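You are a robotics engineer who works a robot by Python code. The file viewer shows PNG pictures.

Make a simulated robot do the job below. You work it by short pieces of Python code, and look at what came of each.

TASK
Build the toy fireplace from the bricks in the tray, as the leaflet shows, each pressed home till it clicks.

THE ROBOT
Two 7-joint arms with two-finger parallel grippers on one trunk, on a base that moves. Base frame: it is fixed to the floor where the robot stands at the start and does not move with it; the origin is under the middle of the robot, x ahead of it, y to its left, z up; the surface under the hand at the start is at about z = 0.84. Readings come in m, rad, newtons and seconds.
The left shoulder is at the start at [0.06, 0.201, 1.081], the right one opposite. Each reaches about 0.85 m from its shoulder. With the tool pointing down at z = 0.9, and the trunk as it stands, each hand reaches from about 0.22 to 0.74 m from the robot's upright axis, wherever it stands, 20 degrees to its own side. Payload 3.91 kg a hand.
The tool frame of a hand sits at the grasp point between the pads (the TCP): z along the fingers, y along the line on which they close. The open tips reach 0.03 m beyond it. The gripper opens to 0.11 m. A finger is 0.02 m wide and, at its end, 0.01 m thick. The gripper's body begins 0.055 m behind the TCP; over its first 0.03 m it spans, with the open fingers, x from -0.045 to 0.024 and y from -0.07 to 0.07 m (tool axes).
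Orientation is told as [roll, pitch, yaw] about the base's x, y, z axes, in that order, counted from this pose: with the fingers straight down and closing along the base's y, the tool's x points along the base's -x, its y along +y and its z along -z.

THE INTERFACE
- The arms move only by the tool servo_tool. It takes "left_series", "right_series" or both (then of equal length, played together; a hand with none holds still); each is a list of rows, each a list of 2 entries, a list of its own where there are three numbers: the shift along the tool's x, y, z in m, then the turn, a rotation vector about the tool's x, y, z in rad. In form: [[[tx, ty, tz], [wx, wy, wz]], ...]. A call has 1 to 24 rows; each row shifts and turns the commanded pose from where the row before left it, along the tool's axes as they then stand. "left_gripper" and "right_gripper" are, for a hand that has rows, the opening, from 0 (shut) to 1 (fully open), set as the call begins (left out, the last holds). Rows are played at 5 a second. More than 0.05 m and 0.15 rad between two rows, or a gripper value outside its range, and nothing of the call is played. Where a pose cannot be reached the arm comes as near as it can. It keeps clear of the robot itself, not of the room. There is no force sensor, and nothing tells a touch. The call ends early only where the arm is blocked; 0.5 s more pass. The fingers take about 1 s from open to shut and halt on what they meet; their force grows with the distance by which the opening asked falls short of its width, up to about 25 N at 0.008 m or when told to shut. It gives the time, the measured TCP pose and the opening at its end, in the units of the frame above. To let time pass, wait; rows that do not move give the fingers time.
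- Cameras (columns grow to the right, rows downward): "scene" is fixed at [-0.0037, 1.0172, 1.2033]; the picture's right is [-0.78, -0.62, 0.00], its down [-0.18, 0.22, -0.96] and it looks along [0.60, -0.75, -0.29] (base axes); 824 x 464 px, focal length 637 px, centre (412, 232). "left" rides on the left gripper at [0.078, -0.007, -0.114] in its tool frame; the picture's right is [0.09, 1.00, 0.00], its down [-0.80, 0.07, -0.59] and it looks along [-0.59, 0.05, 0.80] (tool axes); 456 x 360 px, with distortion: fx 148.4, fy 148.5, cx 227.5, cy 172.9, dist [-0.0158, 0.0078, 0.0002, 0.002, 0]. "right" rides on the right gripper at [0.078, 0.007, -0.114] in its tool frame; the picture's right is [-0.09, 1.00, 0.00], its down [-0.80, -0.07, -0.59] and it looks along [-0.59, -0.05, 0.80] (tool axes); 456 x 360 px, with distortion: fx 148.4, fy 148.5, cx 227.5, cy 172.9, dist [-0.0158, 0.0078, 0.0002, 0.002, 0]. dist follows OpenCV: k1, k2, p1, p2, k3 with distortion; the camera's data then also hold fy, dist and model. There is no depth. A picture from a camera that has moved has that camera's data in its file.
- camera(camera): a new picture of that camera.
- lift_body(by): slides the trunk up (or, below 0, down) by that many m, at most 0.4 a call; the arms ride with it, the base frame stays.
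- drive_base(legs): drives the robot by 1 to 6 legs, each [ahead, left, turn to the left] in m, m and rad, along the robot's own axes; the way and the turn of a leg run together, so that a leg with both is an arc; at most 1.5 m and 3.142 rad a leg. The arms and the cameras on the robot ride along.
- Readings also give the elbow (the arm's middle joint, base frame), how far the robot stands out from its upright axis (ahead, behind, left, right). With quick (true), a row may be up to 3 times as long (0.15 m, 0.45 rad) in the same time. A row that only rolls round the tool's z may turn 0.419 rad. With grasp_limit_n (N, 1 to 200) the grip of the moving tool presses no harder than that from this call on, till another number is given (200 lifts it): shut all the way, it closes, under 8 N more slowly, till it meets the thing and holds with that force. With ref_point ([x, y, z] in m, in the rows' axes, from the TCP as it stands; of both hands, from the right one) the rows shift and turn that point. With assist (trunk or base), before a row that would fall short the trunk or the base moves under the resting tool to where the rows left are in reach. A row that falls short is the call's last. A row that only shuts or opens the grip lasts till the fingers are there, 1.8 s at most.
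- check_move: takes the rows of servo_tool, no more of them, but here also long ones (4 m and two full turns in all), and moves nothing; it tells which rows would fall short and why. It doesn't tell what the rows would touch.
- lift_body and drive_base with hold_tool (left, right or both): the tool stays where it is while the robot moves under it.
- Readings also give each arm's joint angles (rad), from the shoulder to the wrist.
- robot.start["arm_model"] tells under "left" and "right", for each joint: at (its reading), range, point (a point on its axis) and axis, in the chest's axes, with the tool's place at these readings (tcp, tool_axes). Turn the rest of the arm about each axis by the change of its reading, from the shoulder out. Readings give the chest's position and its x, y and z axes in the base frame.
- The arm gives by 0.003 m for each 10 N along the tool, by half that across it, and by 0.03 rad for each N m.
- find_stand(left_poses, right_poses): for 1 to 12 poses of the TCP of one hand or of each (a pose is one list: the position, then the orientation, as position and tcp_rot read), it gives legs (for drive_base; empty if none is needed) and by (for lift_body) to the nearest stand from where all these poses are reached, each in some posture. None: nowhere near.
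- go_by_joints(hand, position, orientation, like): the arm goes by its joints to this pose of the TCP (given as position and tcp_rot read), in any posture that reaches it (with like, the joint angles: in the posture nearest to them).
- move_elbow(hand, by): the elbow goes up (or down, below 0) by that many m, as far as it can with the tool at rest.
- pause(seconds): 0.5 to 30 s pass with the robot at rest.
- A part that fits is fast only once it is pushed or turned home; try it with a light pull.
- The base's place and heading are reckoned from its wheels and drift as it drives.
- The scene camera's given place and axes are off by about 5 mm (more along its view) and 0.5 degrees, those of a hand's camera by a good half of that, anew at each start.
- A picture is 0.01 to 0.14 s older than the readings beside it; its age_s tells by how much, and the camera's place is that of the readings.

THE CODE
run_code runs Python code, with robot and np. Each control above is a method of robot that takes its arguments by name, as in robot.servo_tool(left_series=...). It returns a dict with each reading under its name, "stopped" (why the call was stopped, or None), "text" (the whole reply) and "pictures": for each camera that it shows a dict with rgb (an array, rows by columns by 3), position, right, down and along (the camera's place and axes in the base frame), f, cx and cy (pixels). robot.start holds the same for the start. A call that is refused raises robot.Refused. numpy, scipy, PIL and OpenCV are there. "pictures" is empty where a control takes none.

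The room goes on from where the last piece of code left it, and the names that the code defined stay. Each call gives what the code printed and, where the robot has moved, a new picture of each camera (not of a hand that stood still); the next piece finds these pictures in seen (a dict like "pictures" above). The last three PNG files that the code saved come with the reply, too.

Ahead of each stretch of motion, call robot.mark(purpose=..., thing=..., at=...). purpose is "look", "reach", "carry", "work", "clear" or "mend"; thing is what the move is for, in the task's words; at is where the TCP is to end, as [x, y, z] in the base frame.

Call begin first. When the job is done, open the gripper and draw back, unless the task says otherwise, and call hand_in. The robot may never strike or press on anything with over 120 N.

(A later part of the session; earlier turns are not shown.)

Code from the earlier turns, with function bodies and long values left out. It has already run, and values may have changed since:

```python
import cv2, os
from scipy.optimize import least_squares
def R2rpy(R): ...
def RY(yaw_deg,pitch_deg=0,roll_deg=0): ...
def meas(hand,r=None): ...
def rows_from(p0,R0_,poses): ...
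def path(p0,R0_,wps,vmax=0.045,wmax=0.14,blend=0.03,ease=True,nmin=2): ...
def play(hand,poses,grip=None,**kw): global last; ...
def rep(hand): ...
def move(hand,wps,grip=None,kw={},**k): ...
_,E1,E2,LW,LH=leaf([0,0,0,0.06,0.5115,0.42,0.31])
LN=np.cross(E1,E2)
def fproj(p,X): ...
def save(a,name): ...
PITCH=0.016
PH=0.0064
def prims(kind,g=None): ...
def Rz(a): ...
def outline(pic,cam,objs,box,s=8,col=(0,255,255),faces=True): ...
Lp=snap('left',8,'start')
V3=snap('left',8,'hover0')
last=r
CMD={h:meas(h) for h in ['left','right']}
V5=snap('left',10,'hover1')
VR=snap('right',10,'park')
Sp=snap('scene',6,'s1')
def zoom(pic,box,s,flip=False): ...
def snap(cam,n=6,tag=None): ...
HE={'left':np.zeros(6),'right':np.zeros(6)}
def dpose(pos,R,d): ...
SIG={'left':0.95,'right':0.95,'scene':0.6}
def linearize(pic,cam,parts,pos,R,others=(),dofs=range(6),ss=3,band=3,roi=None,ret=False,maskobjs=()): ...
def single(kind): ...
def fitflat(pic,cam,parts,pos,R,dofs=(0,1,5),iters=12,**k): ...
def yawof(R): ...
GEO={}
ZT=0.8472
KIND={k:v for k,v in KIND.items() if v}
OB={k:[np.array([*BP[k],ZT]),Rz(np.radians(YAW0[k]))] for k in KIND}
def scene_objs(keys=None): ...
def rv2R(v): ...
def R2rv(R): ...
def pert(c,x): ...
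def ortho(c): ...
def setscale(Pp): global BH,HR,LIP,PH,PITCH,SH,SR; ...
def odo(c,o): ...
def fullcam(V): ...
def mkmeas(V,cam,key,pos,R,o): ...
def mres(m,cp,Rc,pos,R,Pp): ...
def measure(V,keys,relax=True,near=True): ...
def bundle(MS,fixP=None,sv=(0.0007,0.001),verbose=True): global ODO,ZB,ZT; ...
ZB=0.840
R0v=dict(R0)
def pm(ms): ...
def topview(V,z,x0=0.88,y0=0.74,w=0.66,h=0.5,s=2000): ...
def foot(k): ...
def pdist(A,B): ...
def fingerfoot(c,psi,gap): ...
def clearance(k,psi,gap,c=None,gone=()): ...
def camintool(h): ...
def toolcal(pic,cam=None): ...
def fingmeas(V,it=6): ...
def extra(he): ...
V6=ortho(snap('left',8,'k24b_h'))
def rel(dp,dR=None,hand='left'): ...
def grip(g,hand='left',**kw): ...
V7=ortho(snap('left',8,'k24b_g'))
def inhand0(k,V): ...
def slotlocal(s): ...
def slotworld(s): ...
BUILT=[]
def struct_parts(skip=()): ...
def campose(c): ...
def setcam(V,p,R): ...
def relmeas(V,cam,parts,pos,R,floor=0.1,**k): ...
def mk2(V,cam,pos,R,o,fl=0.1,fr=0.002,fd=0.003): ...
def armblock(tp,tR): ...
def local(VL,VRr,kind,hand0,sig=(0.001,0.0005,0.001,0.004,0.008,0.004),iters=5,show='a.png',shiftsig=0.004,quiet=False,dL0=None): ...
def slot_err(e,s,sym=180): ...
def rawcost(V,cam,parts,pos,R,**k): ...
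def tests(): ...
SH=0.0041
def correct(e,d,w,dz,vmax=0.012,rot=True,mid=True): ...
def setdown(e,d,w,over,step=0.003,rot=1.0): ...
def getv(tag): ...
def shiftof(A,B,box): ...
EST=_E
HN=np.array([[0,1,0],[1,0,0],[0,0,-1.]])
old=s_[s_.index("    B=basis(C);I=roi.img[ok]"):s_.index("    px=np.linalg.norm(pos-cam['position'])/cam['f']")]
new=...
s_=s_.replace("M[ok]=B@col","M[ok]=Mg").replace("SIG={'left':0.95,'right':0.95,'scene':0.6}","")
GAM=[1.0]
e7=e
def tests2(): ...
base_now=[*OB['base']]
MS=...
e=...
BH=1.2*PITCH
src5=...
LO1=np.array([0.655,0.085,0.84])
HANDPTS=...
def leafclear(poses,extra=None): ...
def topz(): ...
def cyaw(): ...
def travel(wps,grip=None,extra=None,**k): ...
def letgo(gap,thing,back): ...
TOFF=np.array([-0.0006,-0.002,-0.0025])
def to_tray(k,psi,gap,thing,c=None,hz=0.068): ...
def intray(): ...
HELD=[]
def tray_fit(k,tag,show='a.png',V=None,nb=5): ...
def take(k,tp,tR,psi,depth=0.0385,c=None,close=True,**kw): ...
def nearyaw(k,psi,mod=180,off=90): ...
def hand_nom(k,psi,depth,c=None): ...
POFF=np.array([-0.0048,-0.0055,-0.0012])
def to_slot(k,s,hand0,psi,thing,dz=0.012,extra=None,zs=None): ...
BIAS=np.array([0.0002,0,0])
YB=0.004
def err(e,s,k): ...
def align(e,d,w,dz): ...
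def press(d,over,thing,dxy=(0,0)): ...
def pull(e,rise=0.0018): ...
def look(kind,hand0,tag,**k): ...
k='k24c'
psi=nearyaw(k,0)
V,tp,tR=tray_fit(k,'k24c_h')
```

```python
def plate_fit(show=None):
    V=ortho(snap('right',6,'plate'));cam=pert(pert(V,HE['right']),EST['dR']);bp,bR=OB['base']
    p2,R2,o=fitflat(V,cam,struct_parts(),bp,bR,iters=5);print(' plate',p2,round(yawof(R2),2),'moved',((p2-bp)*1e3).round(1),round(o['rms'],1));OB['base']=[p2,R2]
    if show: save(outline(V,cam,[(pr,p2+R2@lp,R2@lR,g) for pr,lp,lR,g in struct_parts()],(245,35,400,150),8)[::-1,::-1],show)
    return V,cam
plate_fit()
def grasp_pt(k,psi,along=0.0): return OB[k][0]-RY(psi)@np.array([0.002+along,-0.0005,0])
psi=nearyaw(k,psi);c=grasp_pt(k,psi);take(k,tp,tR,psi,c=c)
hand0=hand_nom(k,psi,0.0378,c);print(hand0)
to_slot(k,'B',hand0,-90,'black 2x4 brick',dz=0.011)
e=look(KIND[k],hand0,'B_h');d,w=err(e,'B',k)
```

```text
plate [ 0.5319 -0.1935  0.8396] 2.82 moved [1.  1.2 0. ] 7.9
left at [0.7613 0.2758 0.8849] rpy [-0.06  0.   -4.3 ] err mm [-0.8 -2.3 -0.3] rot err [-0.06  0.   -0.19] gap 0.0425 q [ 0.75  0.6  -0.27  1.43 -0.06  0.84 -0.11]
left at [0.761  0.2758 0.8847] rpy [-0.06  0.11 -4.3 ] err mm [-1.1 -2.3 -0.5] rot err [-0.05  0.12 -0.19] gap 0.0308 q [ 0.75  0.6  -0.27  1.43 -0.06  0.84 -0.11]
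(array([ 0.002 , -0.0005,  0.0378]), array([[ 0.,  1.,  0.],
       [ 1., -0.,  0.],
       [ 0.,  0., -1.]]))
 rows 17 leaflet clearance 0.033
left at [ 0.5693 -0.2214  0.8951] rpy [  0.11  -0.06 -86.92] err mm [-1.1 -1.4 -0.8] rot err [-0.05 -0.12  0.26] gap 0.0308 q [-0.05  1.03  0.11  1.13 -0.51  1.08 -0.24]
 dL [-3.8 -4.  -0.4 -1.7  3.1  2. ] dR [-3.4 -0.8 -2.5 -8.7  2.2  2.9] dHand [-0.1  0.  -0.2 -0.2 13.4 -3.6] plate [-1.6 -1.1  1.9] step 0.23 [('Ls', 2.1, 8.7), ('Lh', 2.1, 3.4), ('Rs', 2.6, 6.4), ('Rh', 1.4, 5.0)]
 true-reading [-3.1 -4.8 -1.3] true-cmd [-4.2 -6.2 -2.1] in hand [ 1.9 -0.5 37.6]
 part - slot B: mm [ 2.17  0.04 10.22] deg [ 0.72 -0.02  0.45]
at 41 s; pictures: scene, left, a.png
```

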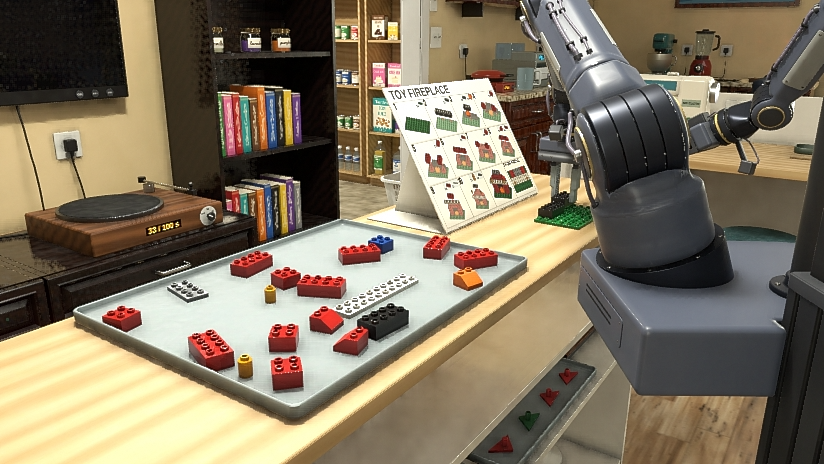

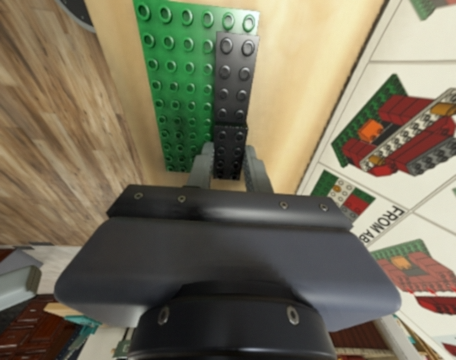

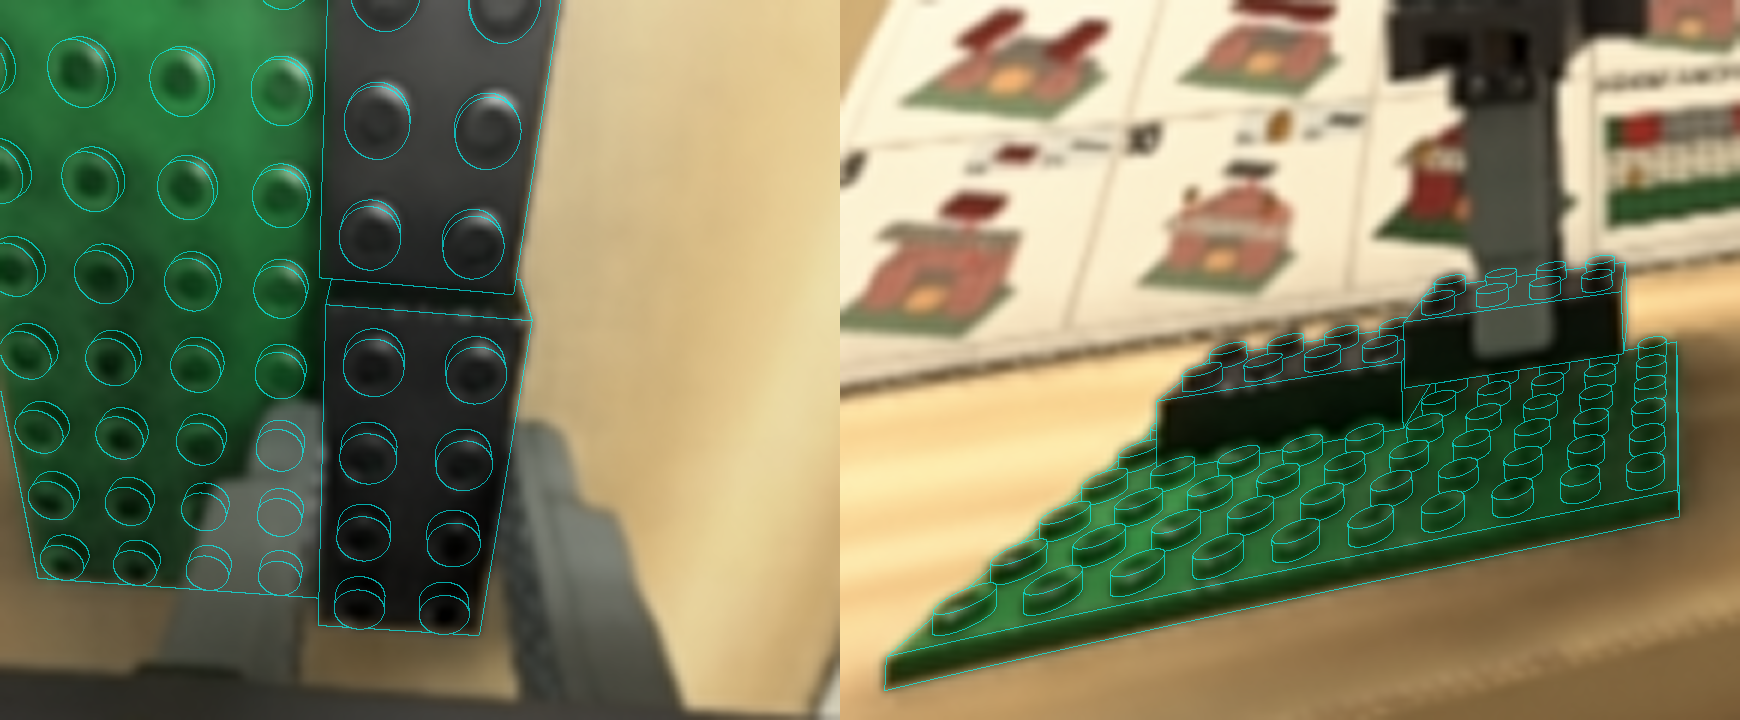

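```python
def debias(d,w): return d-OB['base'][1]@BIAS,w-[0,0,YB]
d,w=debias(d,w);align(e,d+[0,0.0002,0],w,0.0062)
def relook(e,tag,k,s,slip=0.0005,**kw):
    t,Rh=e['hand'];kw.setdefault('iters',3)
    e=look(KIND[k],(t,hand0[1]),tag,sig=(0.0005,0.0004,slip,0.004,0.012,0.004),**kw);d,w=err(e,s,k);return (e,*debias(d,w))
e,d,w=relook(e,'B_2',k,'B')
```

```text
left at [ 0.5678 -0.2217  0.8902] rpy [  0.23  -0.06 -86.92] err mm [-0.7 -1.4 -1.7] rot err [-0.05 -0.23  0.26] gap 0.0308 q [-0.06  1.04  0.11  1.13 -0.51  1.07 -0.24]
 dL [-3.4 -3.9  0.4 -2.6  4.   0.8] dR [-3.5 -0.9 -2.5 -8.4  2.2  3. ] dHand [ 0.3  0.  -0.2 -0.9 12.2 -3.7] plate [-0.5 -0.1  1.5] step 0.11 [('Ls', 3.0, 9.3), ('Lh', 1.0, 3.7), ('Rs', 1.1, 6.2), ('Rh', 1.9, 5.6)]
 true-reading [-3.7 -4.6 -0.9] true-cmd [-4.4 -6.  -2.6] in hand [ 2.1 -0.5 37.4]
 part - slot B: mm [0.47 0.37 5.98] deg [ 0.71 -0.03  0.46]
at 41 s; pictures: scene, left, a.png
```

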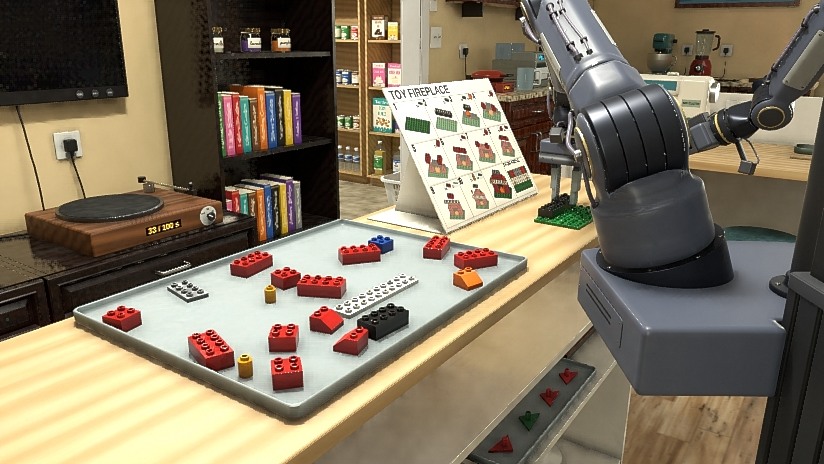

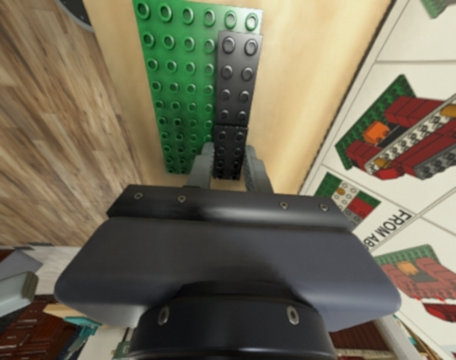

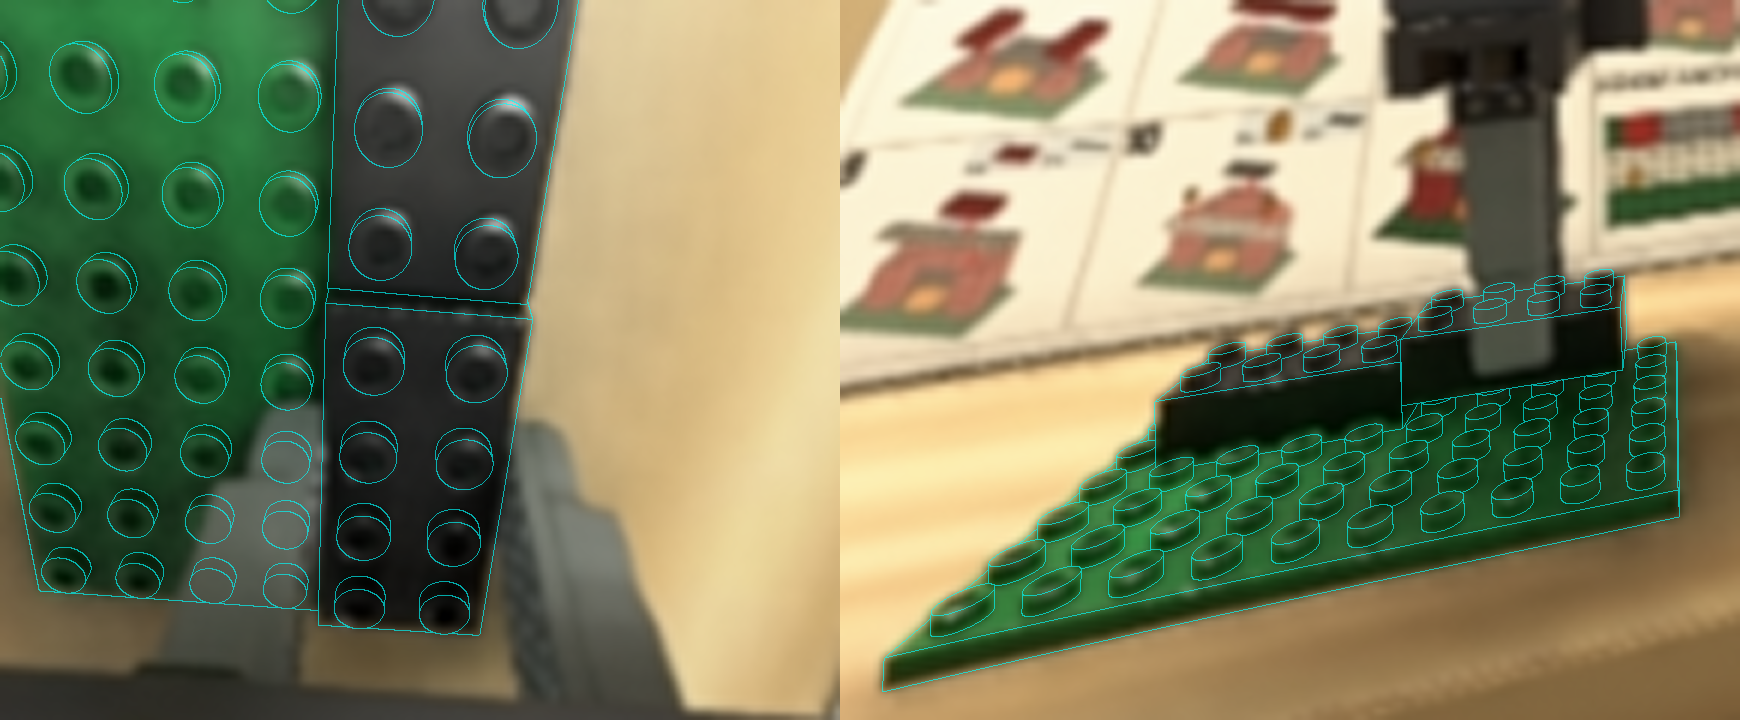

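```python
press(d,0.0115,'black 2x4 brick',dxy=-0.6*d[:2])
e,d,w=relook(e,'B_3',k,'B',slip=0.0015)
```

```text
left at [ 0.5686 -0.2209  0.8856] rpy [  0.23  -0.06 -87.03] err mm [ 0.3 -0.4 11.2] rot err [-0.05 -0.23  0.14] gap 0.0308 q [-0.05  1.06  0.11  1.12 -0.52  1.06 -0.24]
 dL [-4.6 -3.9  0.2 -1.6  7.6  1.2] dR [-3.5 -0.8 -2.4 -8.6  2.2  2.8] dHand [ 0.2  0.  -0.3  0.3 16.2 -3.8] plate [-0.3 -0.4 -0.6] step 0.34 [('Ls', 5.6, 10.0), ('Lh', 1.9, 3.8), ('Rs', 2.3, 5.9), ('Rh', 1.7, 6.2)]
 true-reading [-4.2 -6.3 -1.6] true-cmd [-4.  -6.7  9.6] in hand [ 2.3 -0.4 37.1]
 part - slot B: mm [0.96 0.02 0.94] deg [0.9  0.16 0.4 ]
at 43 s; pictures: scene, left, a.png
```

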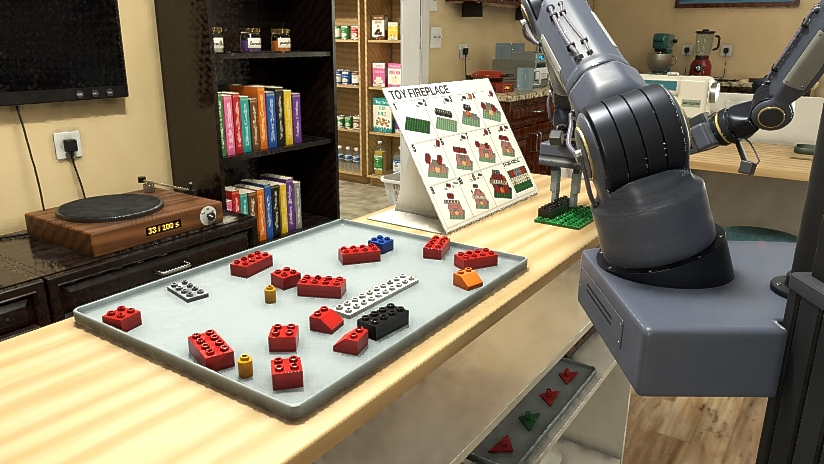

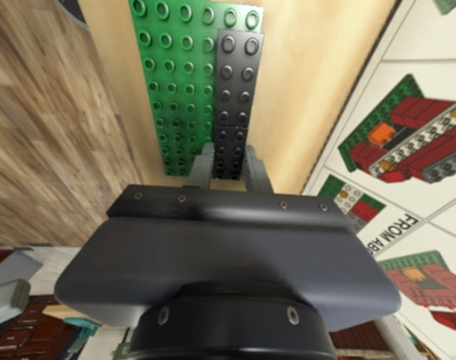

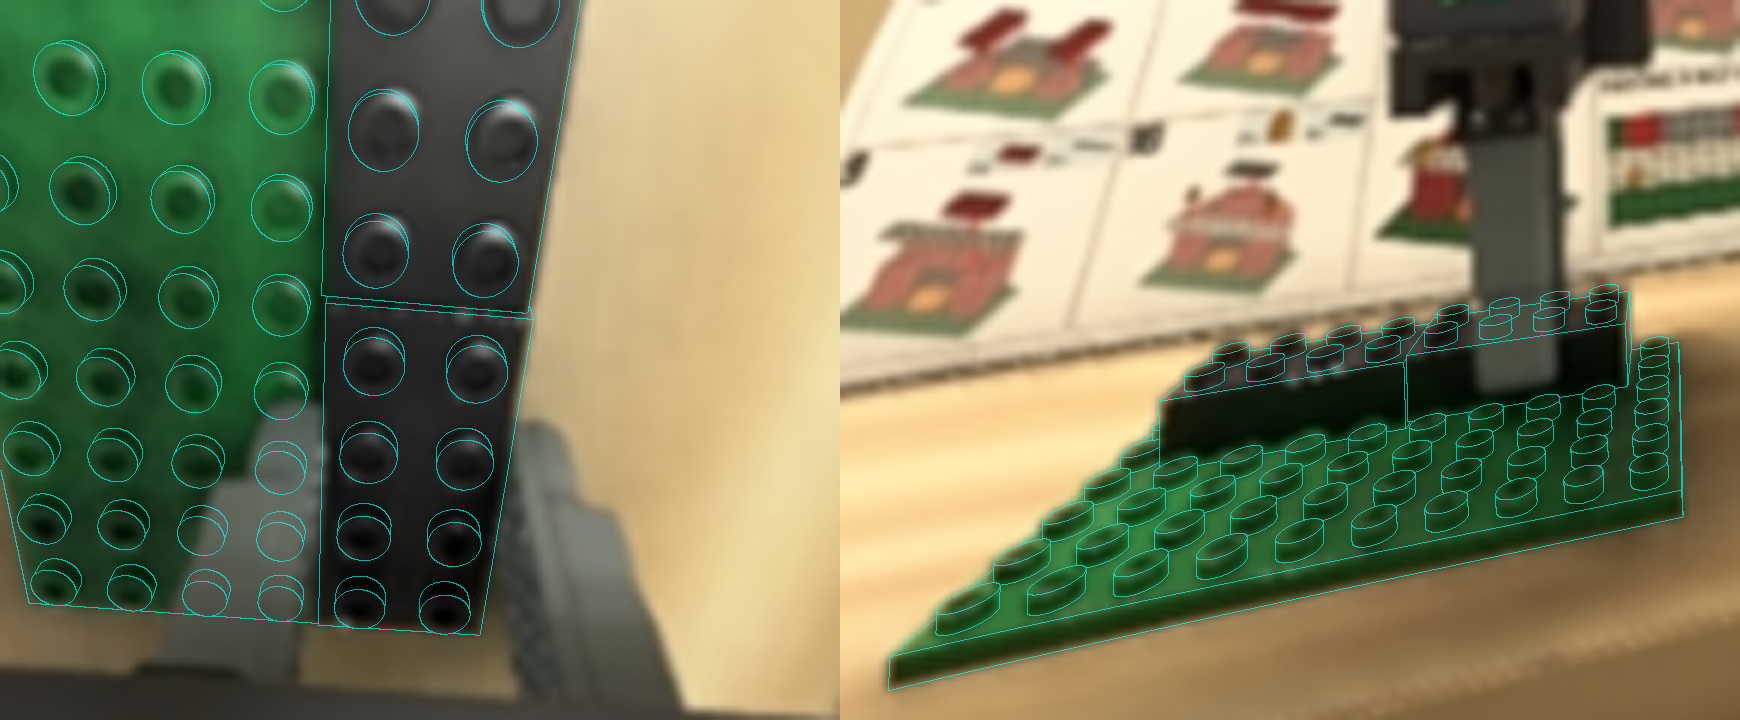

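```python
e2=local(e['VL'],e['VR'],'24',(e['hand'][0],hand0[1]),sig=(0.001,0.0005,0.001,0.004,0.012,0.004),iters=6);err(e2,'B',k)
g=lambda a:255*(np.clip(a,0,255)/255)**0.55
save(np.concatenate([g(zoom(e['VR'],(255,60,355,110),14,True)),g(zoom(e['VL'],(180,105,280,150),14))]),'b.png')
```

```text
dL [-5.  -3.9  0.4 -2.   3.1  0.8] dR [-3.5 -0.8 -2.5 -8.5  2.3  2.8] dHand [ 0.1  0.1 -0.1 -2.2 20.3 -4.5] plate [-0.  -0.   0.2] step 0.08 [('Ls', 1.5, 9.3), ('Lh', 3.5, 3.7), ('Rs', 2.0, 5.9), ('Rh', 1.3, 6.1)]
 part - slot B: mm [0.78 0.1  1.16] deg [ 1.1  -0.25  0.41]
at 43 s; pictures: a.png, b.png
```

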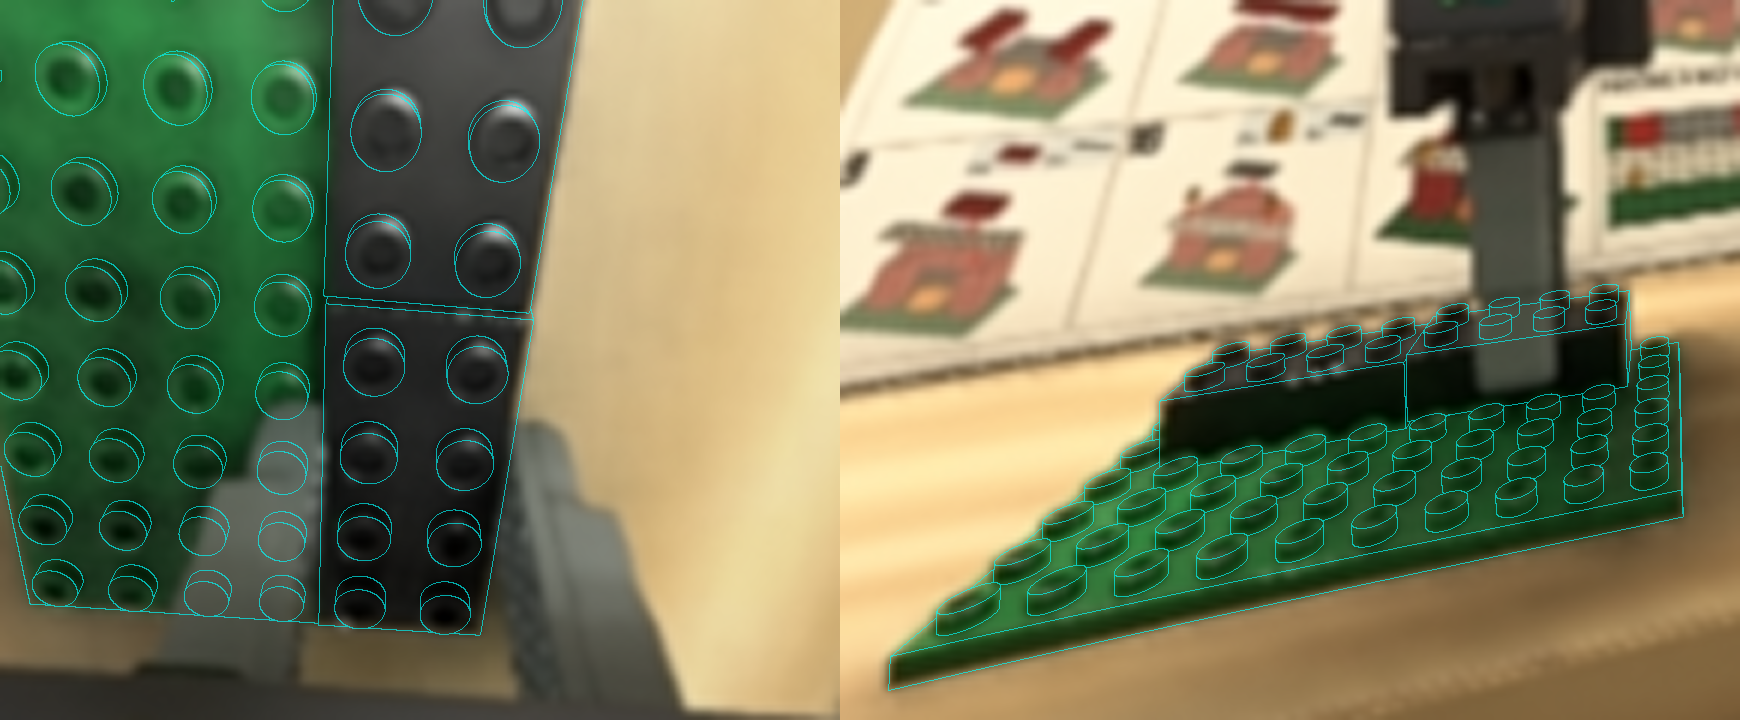

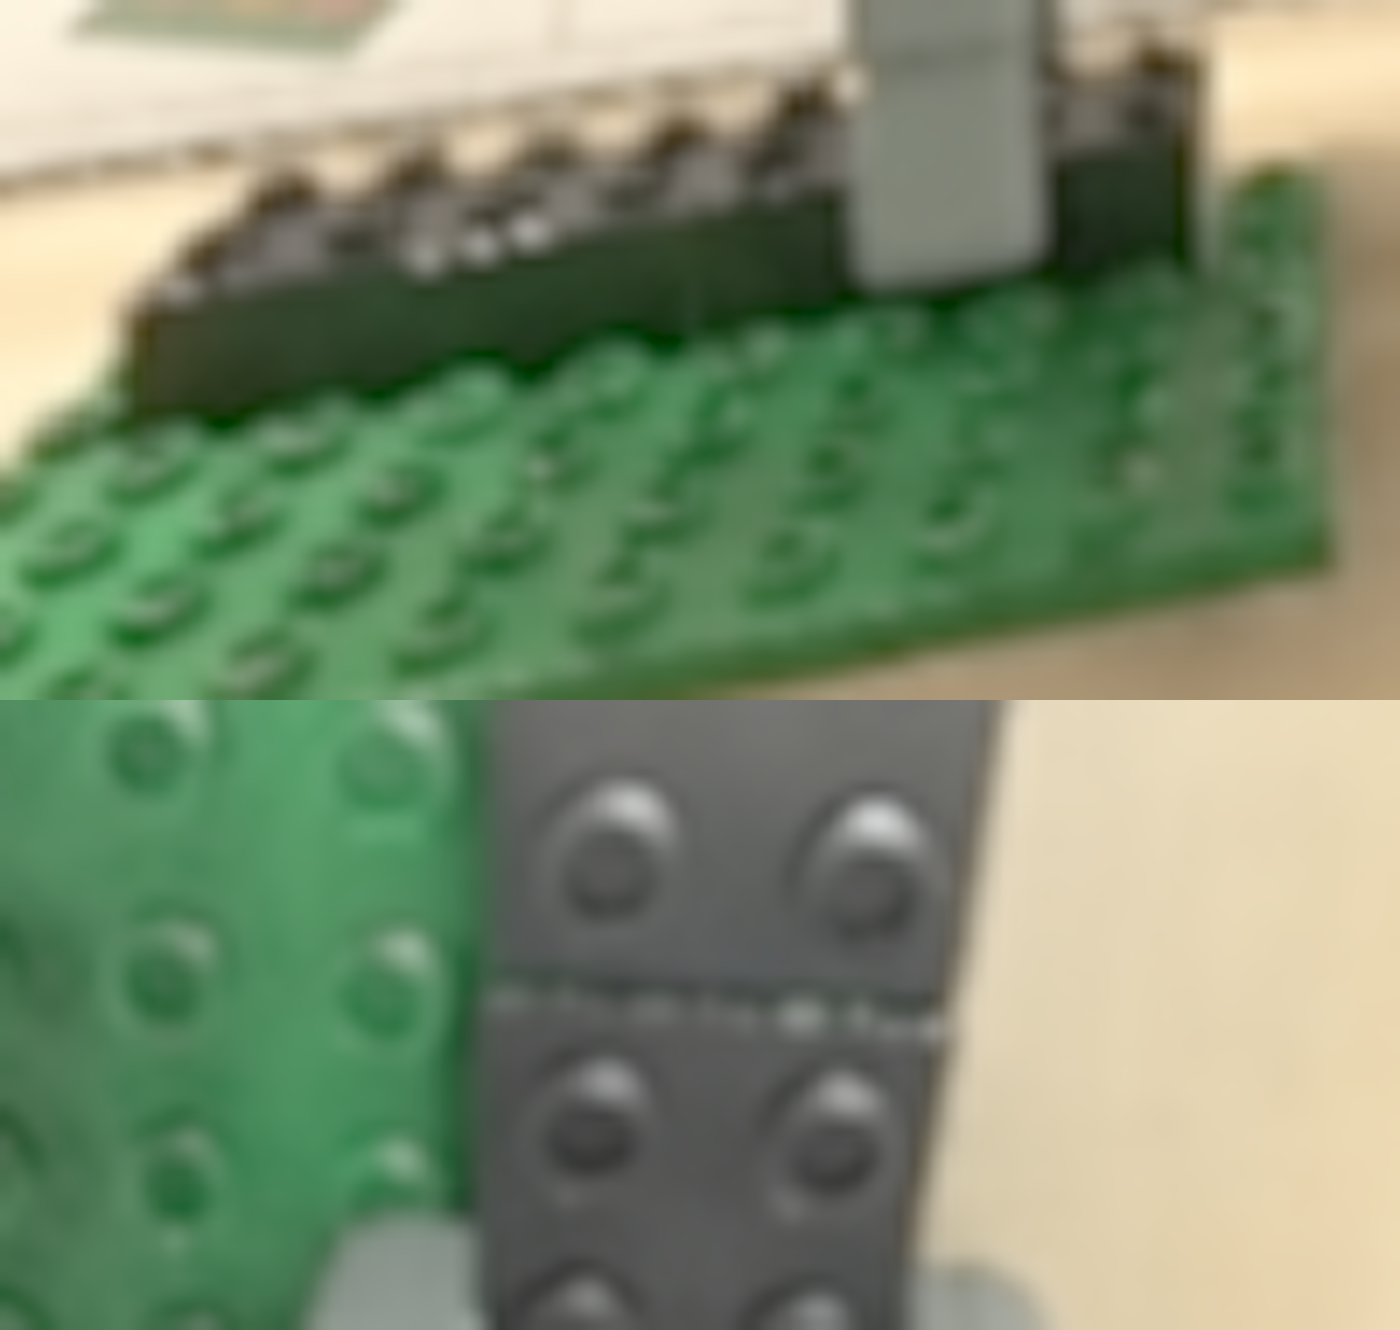

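```python
def each(e,slots,dofs=(2,3),cams='LR'):
    bp,bR=OB['base'];allp={s:(prims(KIND[k_],GEO),*slotworld(s)) for s,k_ in BUILT+slots}
    for s,k_ in BUILT+slots:
        oth=[(prims('base',GEO),bp,bR,0)]+[(*v_,i+1) for i,(s2,v_) in enumerate(allp.items()) if s2!=s];out=[]
        for nm,V,c in (('L',e['VL'],e['cl']),('R',e['VR'],e['cr'])):
            if nm not in cams: continue
            sp,sR=slotworld(s);p,R,o=fitflat(V,setcam(V,*c),single(KIND[k_]),sp,sR,dofs=dofs if nm=='R' else (0,1,2,5),others=oth,maskobjs=armblock(e['tp'],e['tR']) if nm=='R' else [],iters=7)
            if o: out.append((nm,(bR.T@(p-sp)*1e3).round(2).tolist(),np.degrees(bR.T@R2rv(R@sR.T)).round(2).tolist()))
        print(s,out)
each(e2|dict(VL=e['VL'],VR=e['VR']),[('B',k)])
```

```text
A [('L', [0.15, -0.19, 0.76], [0.0, 0.0, 0.22]), ('R', [-0.0, -0.0, 0.39], [0.08, -0.0, -0.0])]
B [('L', [0.82, -0.44, 0.4], [0.0, 0.0, 0.73]), ('R', [0.0, -0.0, 1.57], [1.2, 0.0, -0.0])]
at 43 s; pictures: none, as the robot has not moved
```

```python
eb=e;p,R=CMD['left'];play('left',[(p-[0,0,0.002],R),(p-[0,0,0.0035],R)]);rep('left')
e,d,w=relook(e2,'B_4',k,'B',slip=0.0015,show=None)
for nm,box in (('A',(300,75,345,105)),('B right end',(255,80,270,110)),('B left',(283,78,305,108)),('plate',(250,62,275,80))): print(nm,shiftof(eb['VR'],e['VR'],box))
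for nm,box in (('A',(215,30,265,110)),('B',(212,128,250,180)),('plate',(140,20,200,110))): print(nm,shiftof(eb['VL'],e['VL'],box))
```

```text
left at [ 0.5675 -0.2222  0.8848] rpy [  0.29  -0.29 -86.86] err mm [-0.8 -1.7 13.9] rot err [-0.27 -0.3   0.32] gap 0.0308 q [-0.05  1.06  0.11  1.12 -0.52  1.06 -0.24]
 dL [-4.6 -4.9 -0.3 -3.2  2.3  1.1] dR [-3.5 -0.6 -2.5 -9.   2.4  3.2] dHand [-0.1  0.  -0.2 -0.  13.7 -4.1] plate [-0.1 -0.  -1.3] step 0.33 [('Ls', 1.1, 9.8), ('Lh', 3.1, 3.5), ('Rs', 2.4, 6.0), ('Rh', 1.1, 6.2)]
 true-reading [-3.7 -4.2 -1.7] true-cmd [-4.6 -5.9 12.2] in hand [ 2.3 -0.4 36.9]
 part - slot B: mm [0.89 0.75 0.32] deg [ 0.51 -0.25  0.64]
A [-0.12  0.03]
B right end [0.02 0.06]
B left [-0.14 -0.31]
plate [-0.15  0.23]
A [0.3  0.25]
B [ 0.05 -0.12]
plate [-0.41 -0.17]
at 44 s; pictures: scene
```

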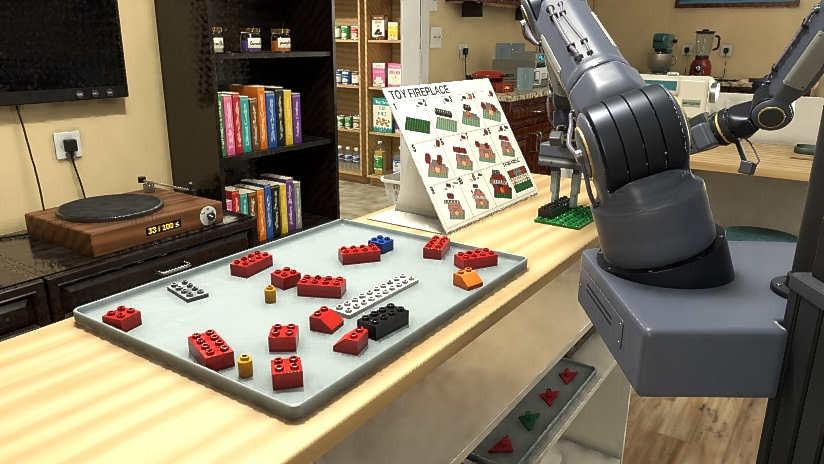

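```python
eb=e;p,R=CMD['left'];play('left',[(p-[0,0,0.0015],R),(p-[0,0,0.003],R)]);rep('left')
e,d,w=relook(e,'B_5',k,'B',slip=0.0015,iters=5)
for nm,box in (('A',(300,75,345,105)),('B right end',(255,80,270,110)),('B left',(283,78,305,108)),('plate',(250,62,275,80))): print(nm,shiftof(eb['VR'],e['VR'],box))
for nm,box in (('A',(215,30,265,110)),('B',(212,128,250,180)),('plate',(140,20,200,110))): print(nm,shiftof(eb['VL'],e['VL'],box))
each(e,[('B',k)])
```

```text
left at [ 0.5677 -0.2235  0.8812] rpy [  0.29  -0.17 -86.86] err mm [-0.6 -3.  13.3] rot err [-0.16 -0.3   0.32] gap 0.0309 q [-0.05  1.06  0.11  1.12 -0.52  1.05 -0.24]
 dL [-4.6 -5.1  1.  -2.7  4.6  1.4] dR [-3.5 -0.7 -2.5 -8.7  2.1  3.4] dHand [ 0.3 -0.1 -2.4  0.8  4.  -3.9] plate [-0.2 -0.2 -0.5] step 0.13 [('Ls', 2.1, 9.0), ('Lh', 2.5, 3.5), ('Rs', 1.9, 6.0), ('Rh', 1.5, 5.9)]
 true-reading [-3.9 -4.1 -1. ] true-cmd [-4.5 -7.1 12.3] in hand [ 2.6 -0.4 34.5]
 part - slot B: mm [ 0.88  0.11 -0.18] deg [0.09 0.02 0.58]
A [-0.08 -0.04]
B right end [-0.02 -0.08]
B left [-0.08 -0.42]
plate [-0.01 -0.05]
A [ 0.49 -0.64]
B [0.11 0.38]
plate [-1.13 -0.68]
A [('L', [0.16, -0.05, 1.32], [0.0, 0.0, 0.2]), ('R', [-0.0, -0.0, 0.26], [0.28, 0.0, -0.0])]
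B [('L', [1.08, -0.72, -1.14], [0.0, 0.0, 0.88]), ('R', [-0.0, -0.0, 0.48], [-0.62, 0.0, -0.0])]
at 45 s; pictures: scene, a.png
```

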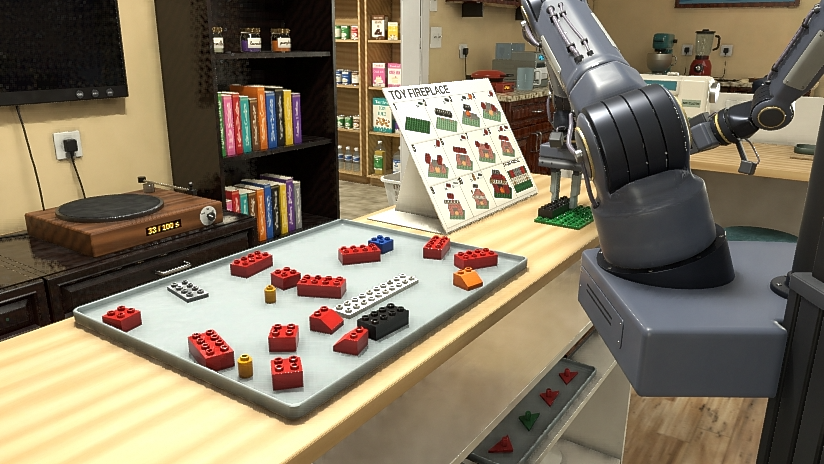

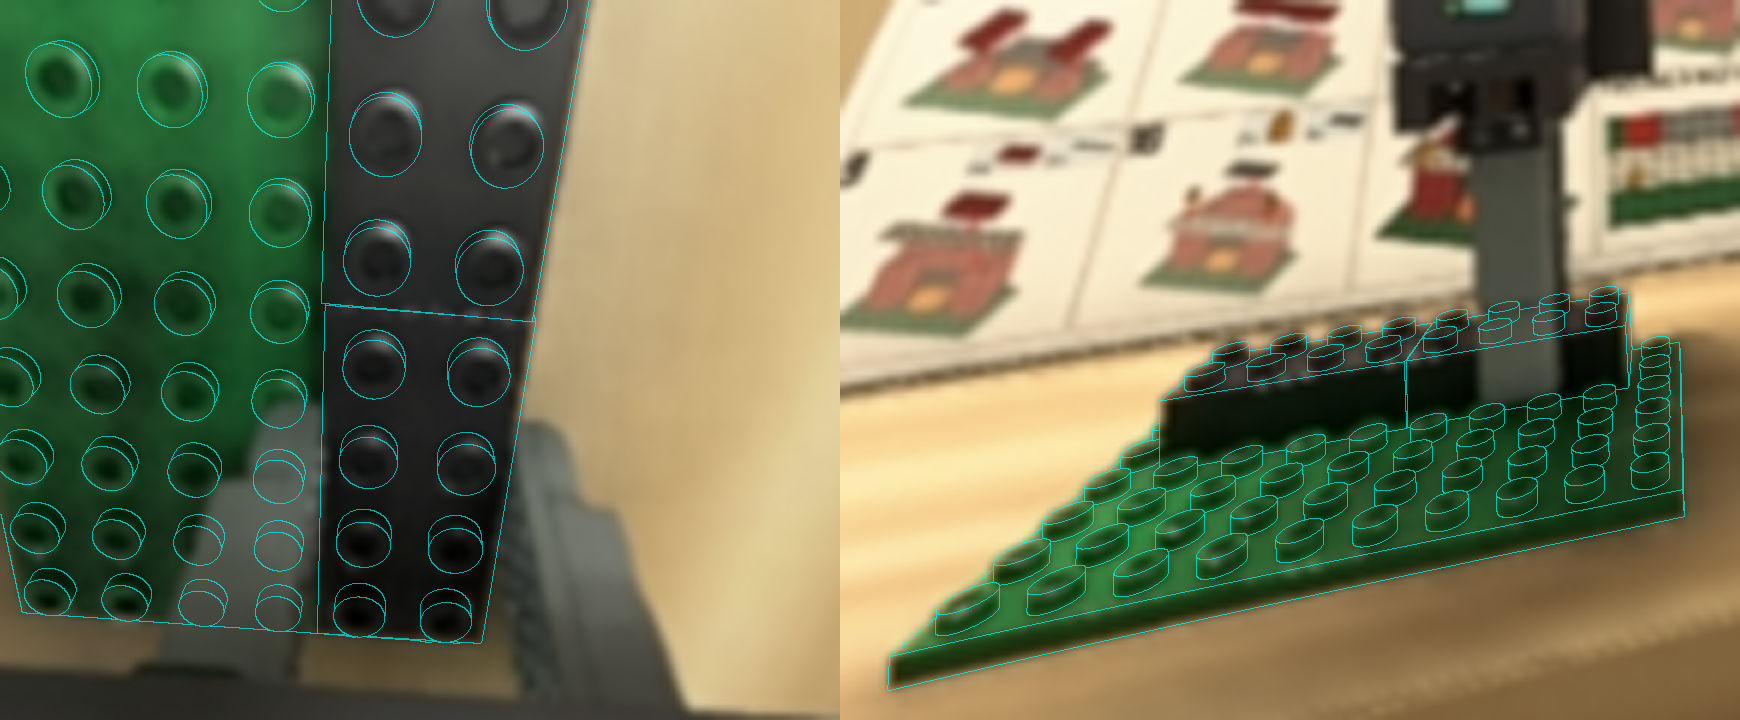

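```python
rz=pull(e)
VL=getv('pull')
g=lambda a:255*(np.clip(a,0,255)/255)**0.55
save(np.concatenate([g(zoom(e['VL'],(190,20,290,190),7)),g(zoom(VL,(190,20,290,190),7))],1),'b.png')
```

```text
left at [ 0.5677 -0.2228  0.8842] rpy [  0.11  -0.17 -86.86] err mm [-0.6 -2.3  1.2] rot err [-0.17 -0.12  0.31] gap 0.0305 q [-0.05  1.05  0.1   1.14 -0.51  1.05 -0.24]
 PULL: hand rose 3.0 mm; plate rose 1.5 mm (right cam); plate moved against hand [0.04 0.05 0.07]
at 46 s; pictures: scene, b.png
```

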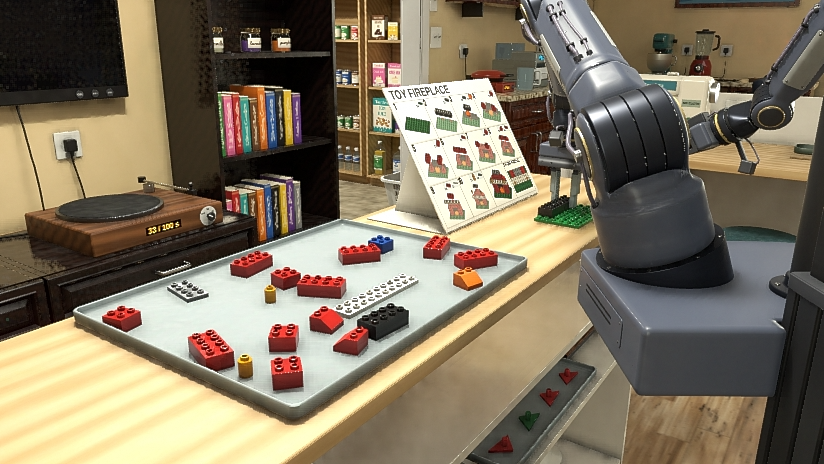

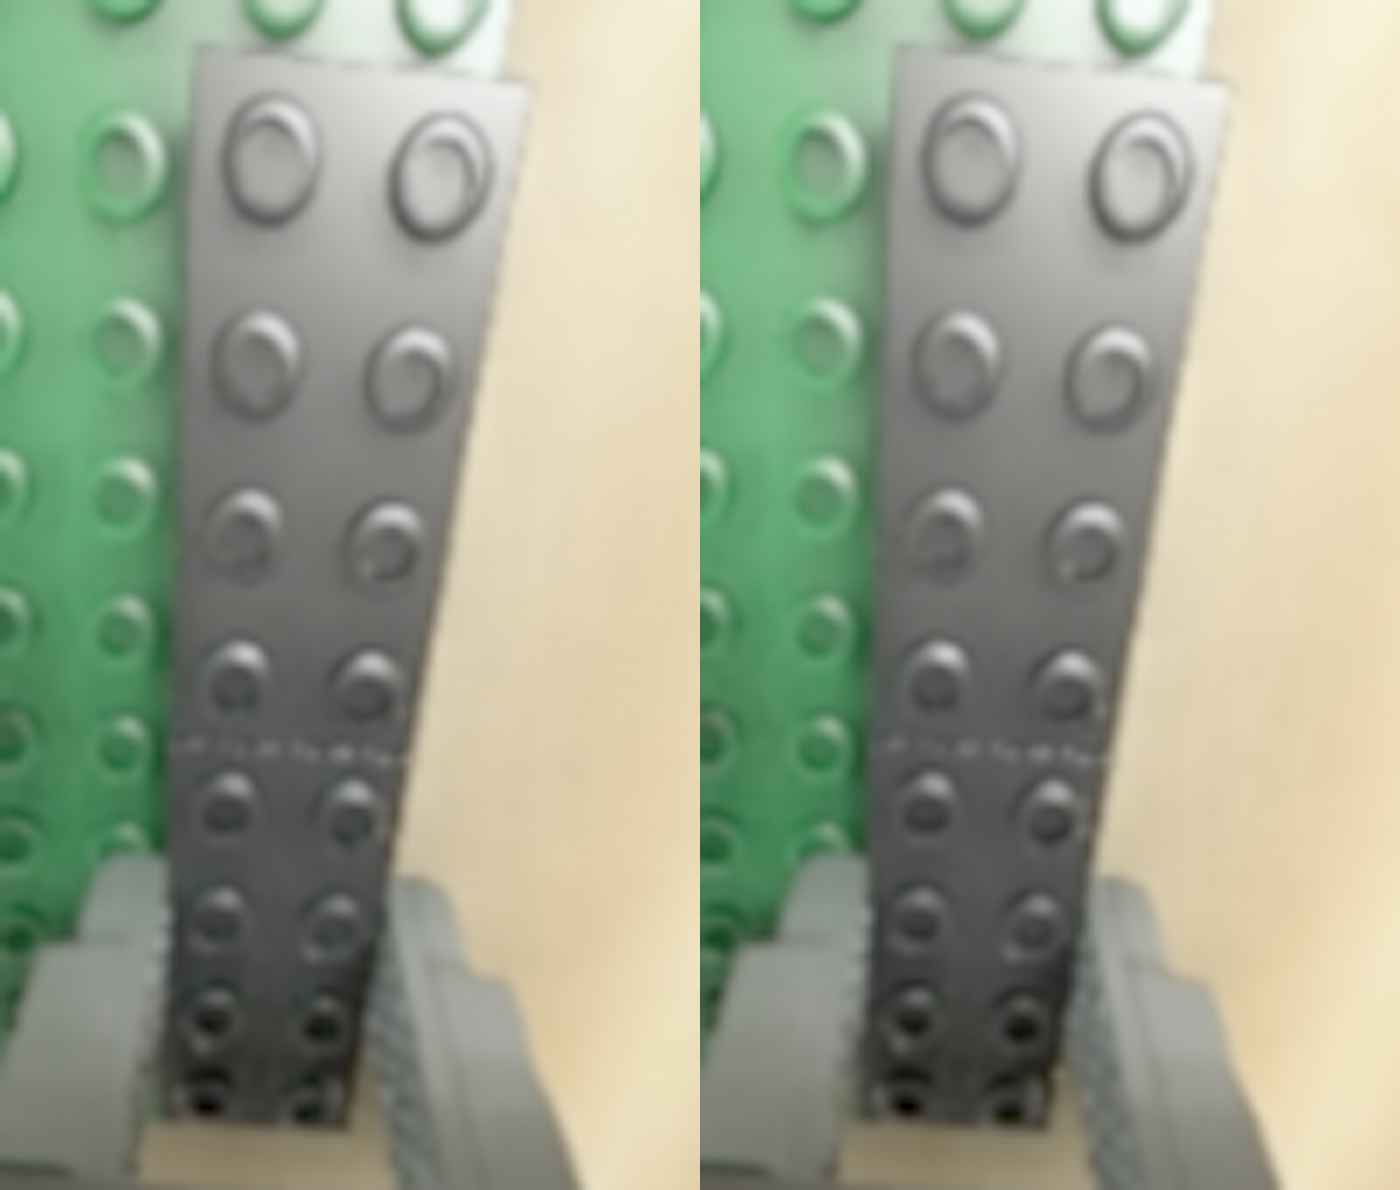

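```python
BUILT.append(('B','k24c'));HELD[:]=[]
V=e['VL'];cam=setcam(V,*e['cl']);bp,bR=OB['base']
p2,R2,o=fitflat(V,cam,struct_parts(),bp,bR,dofs=range(6),iters=8)
print((bR.T@(p2-bp)*1e3).round(2),np.degrees(bR.T@R2rv(R2@bR.T)).round(2),o['rms'])
o=linearize(V,cam,struct_parts(),p2,R2,dofs=(),ret=True)
up=lambda a:cv2.resize(a,None,fx=4,fy=4,interpolation=cv2.INTER_CUBIC)
A=np.concatenate([up(o['img']),up(o['model']),up(128+4*(o['img']-o['model'])*(np.abs(o['model']*2-o['img']).sum(-1,keepdims=True)>1e-3))],1);save(A,'b.png')
save(outline(V,cam,[(pr,p2+R2@lp,R2@lR,g_) for pr,lp,lR,g_ in struct_parts()],(115,0,280,190),6),'a.png')
```

```text
[0.23 0.2  0.65] [ 0.09 -0.4   0.02] 8.383324260026486
at 46 s; pictures: b.png, a.png
```

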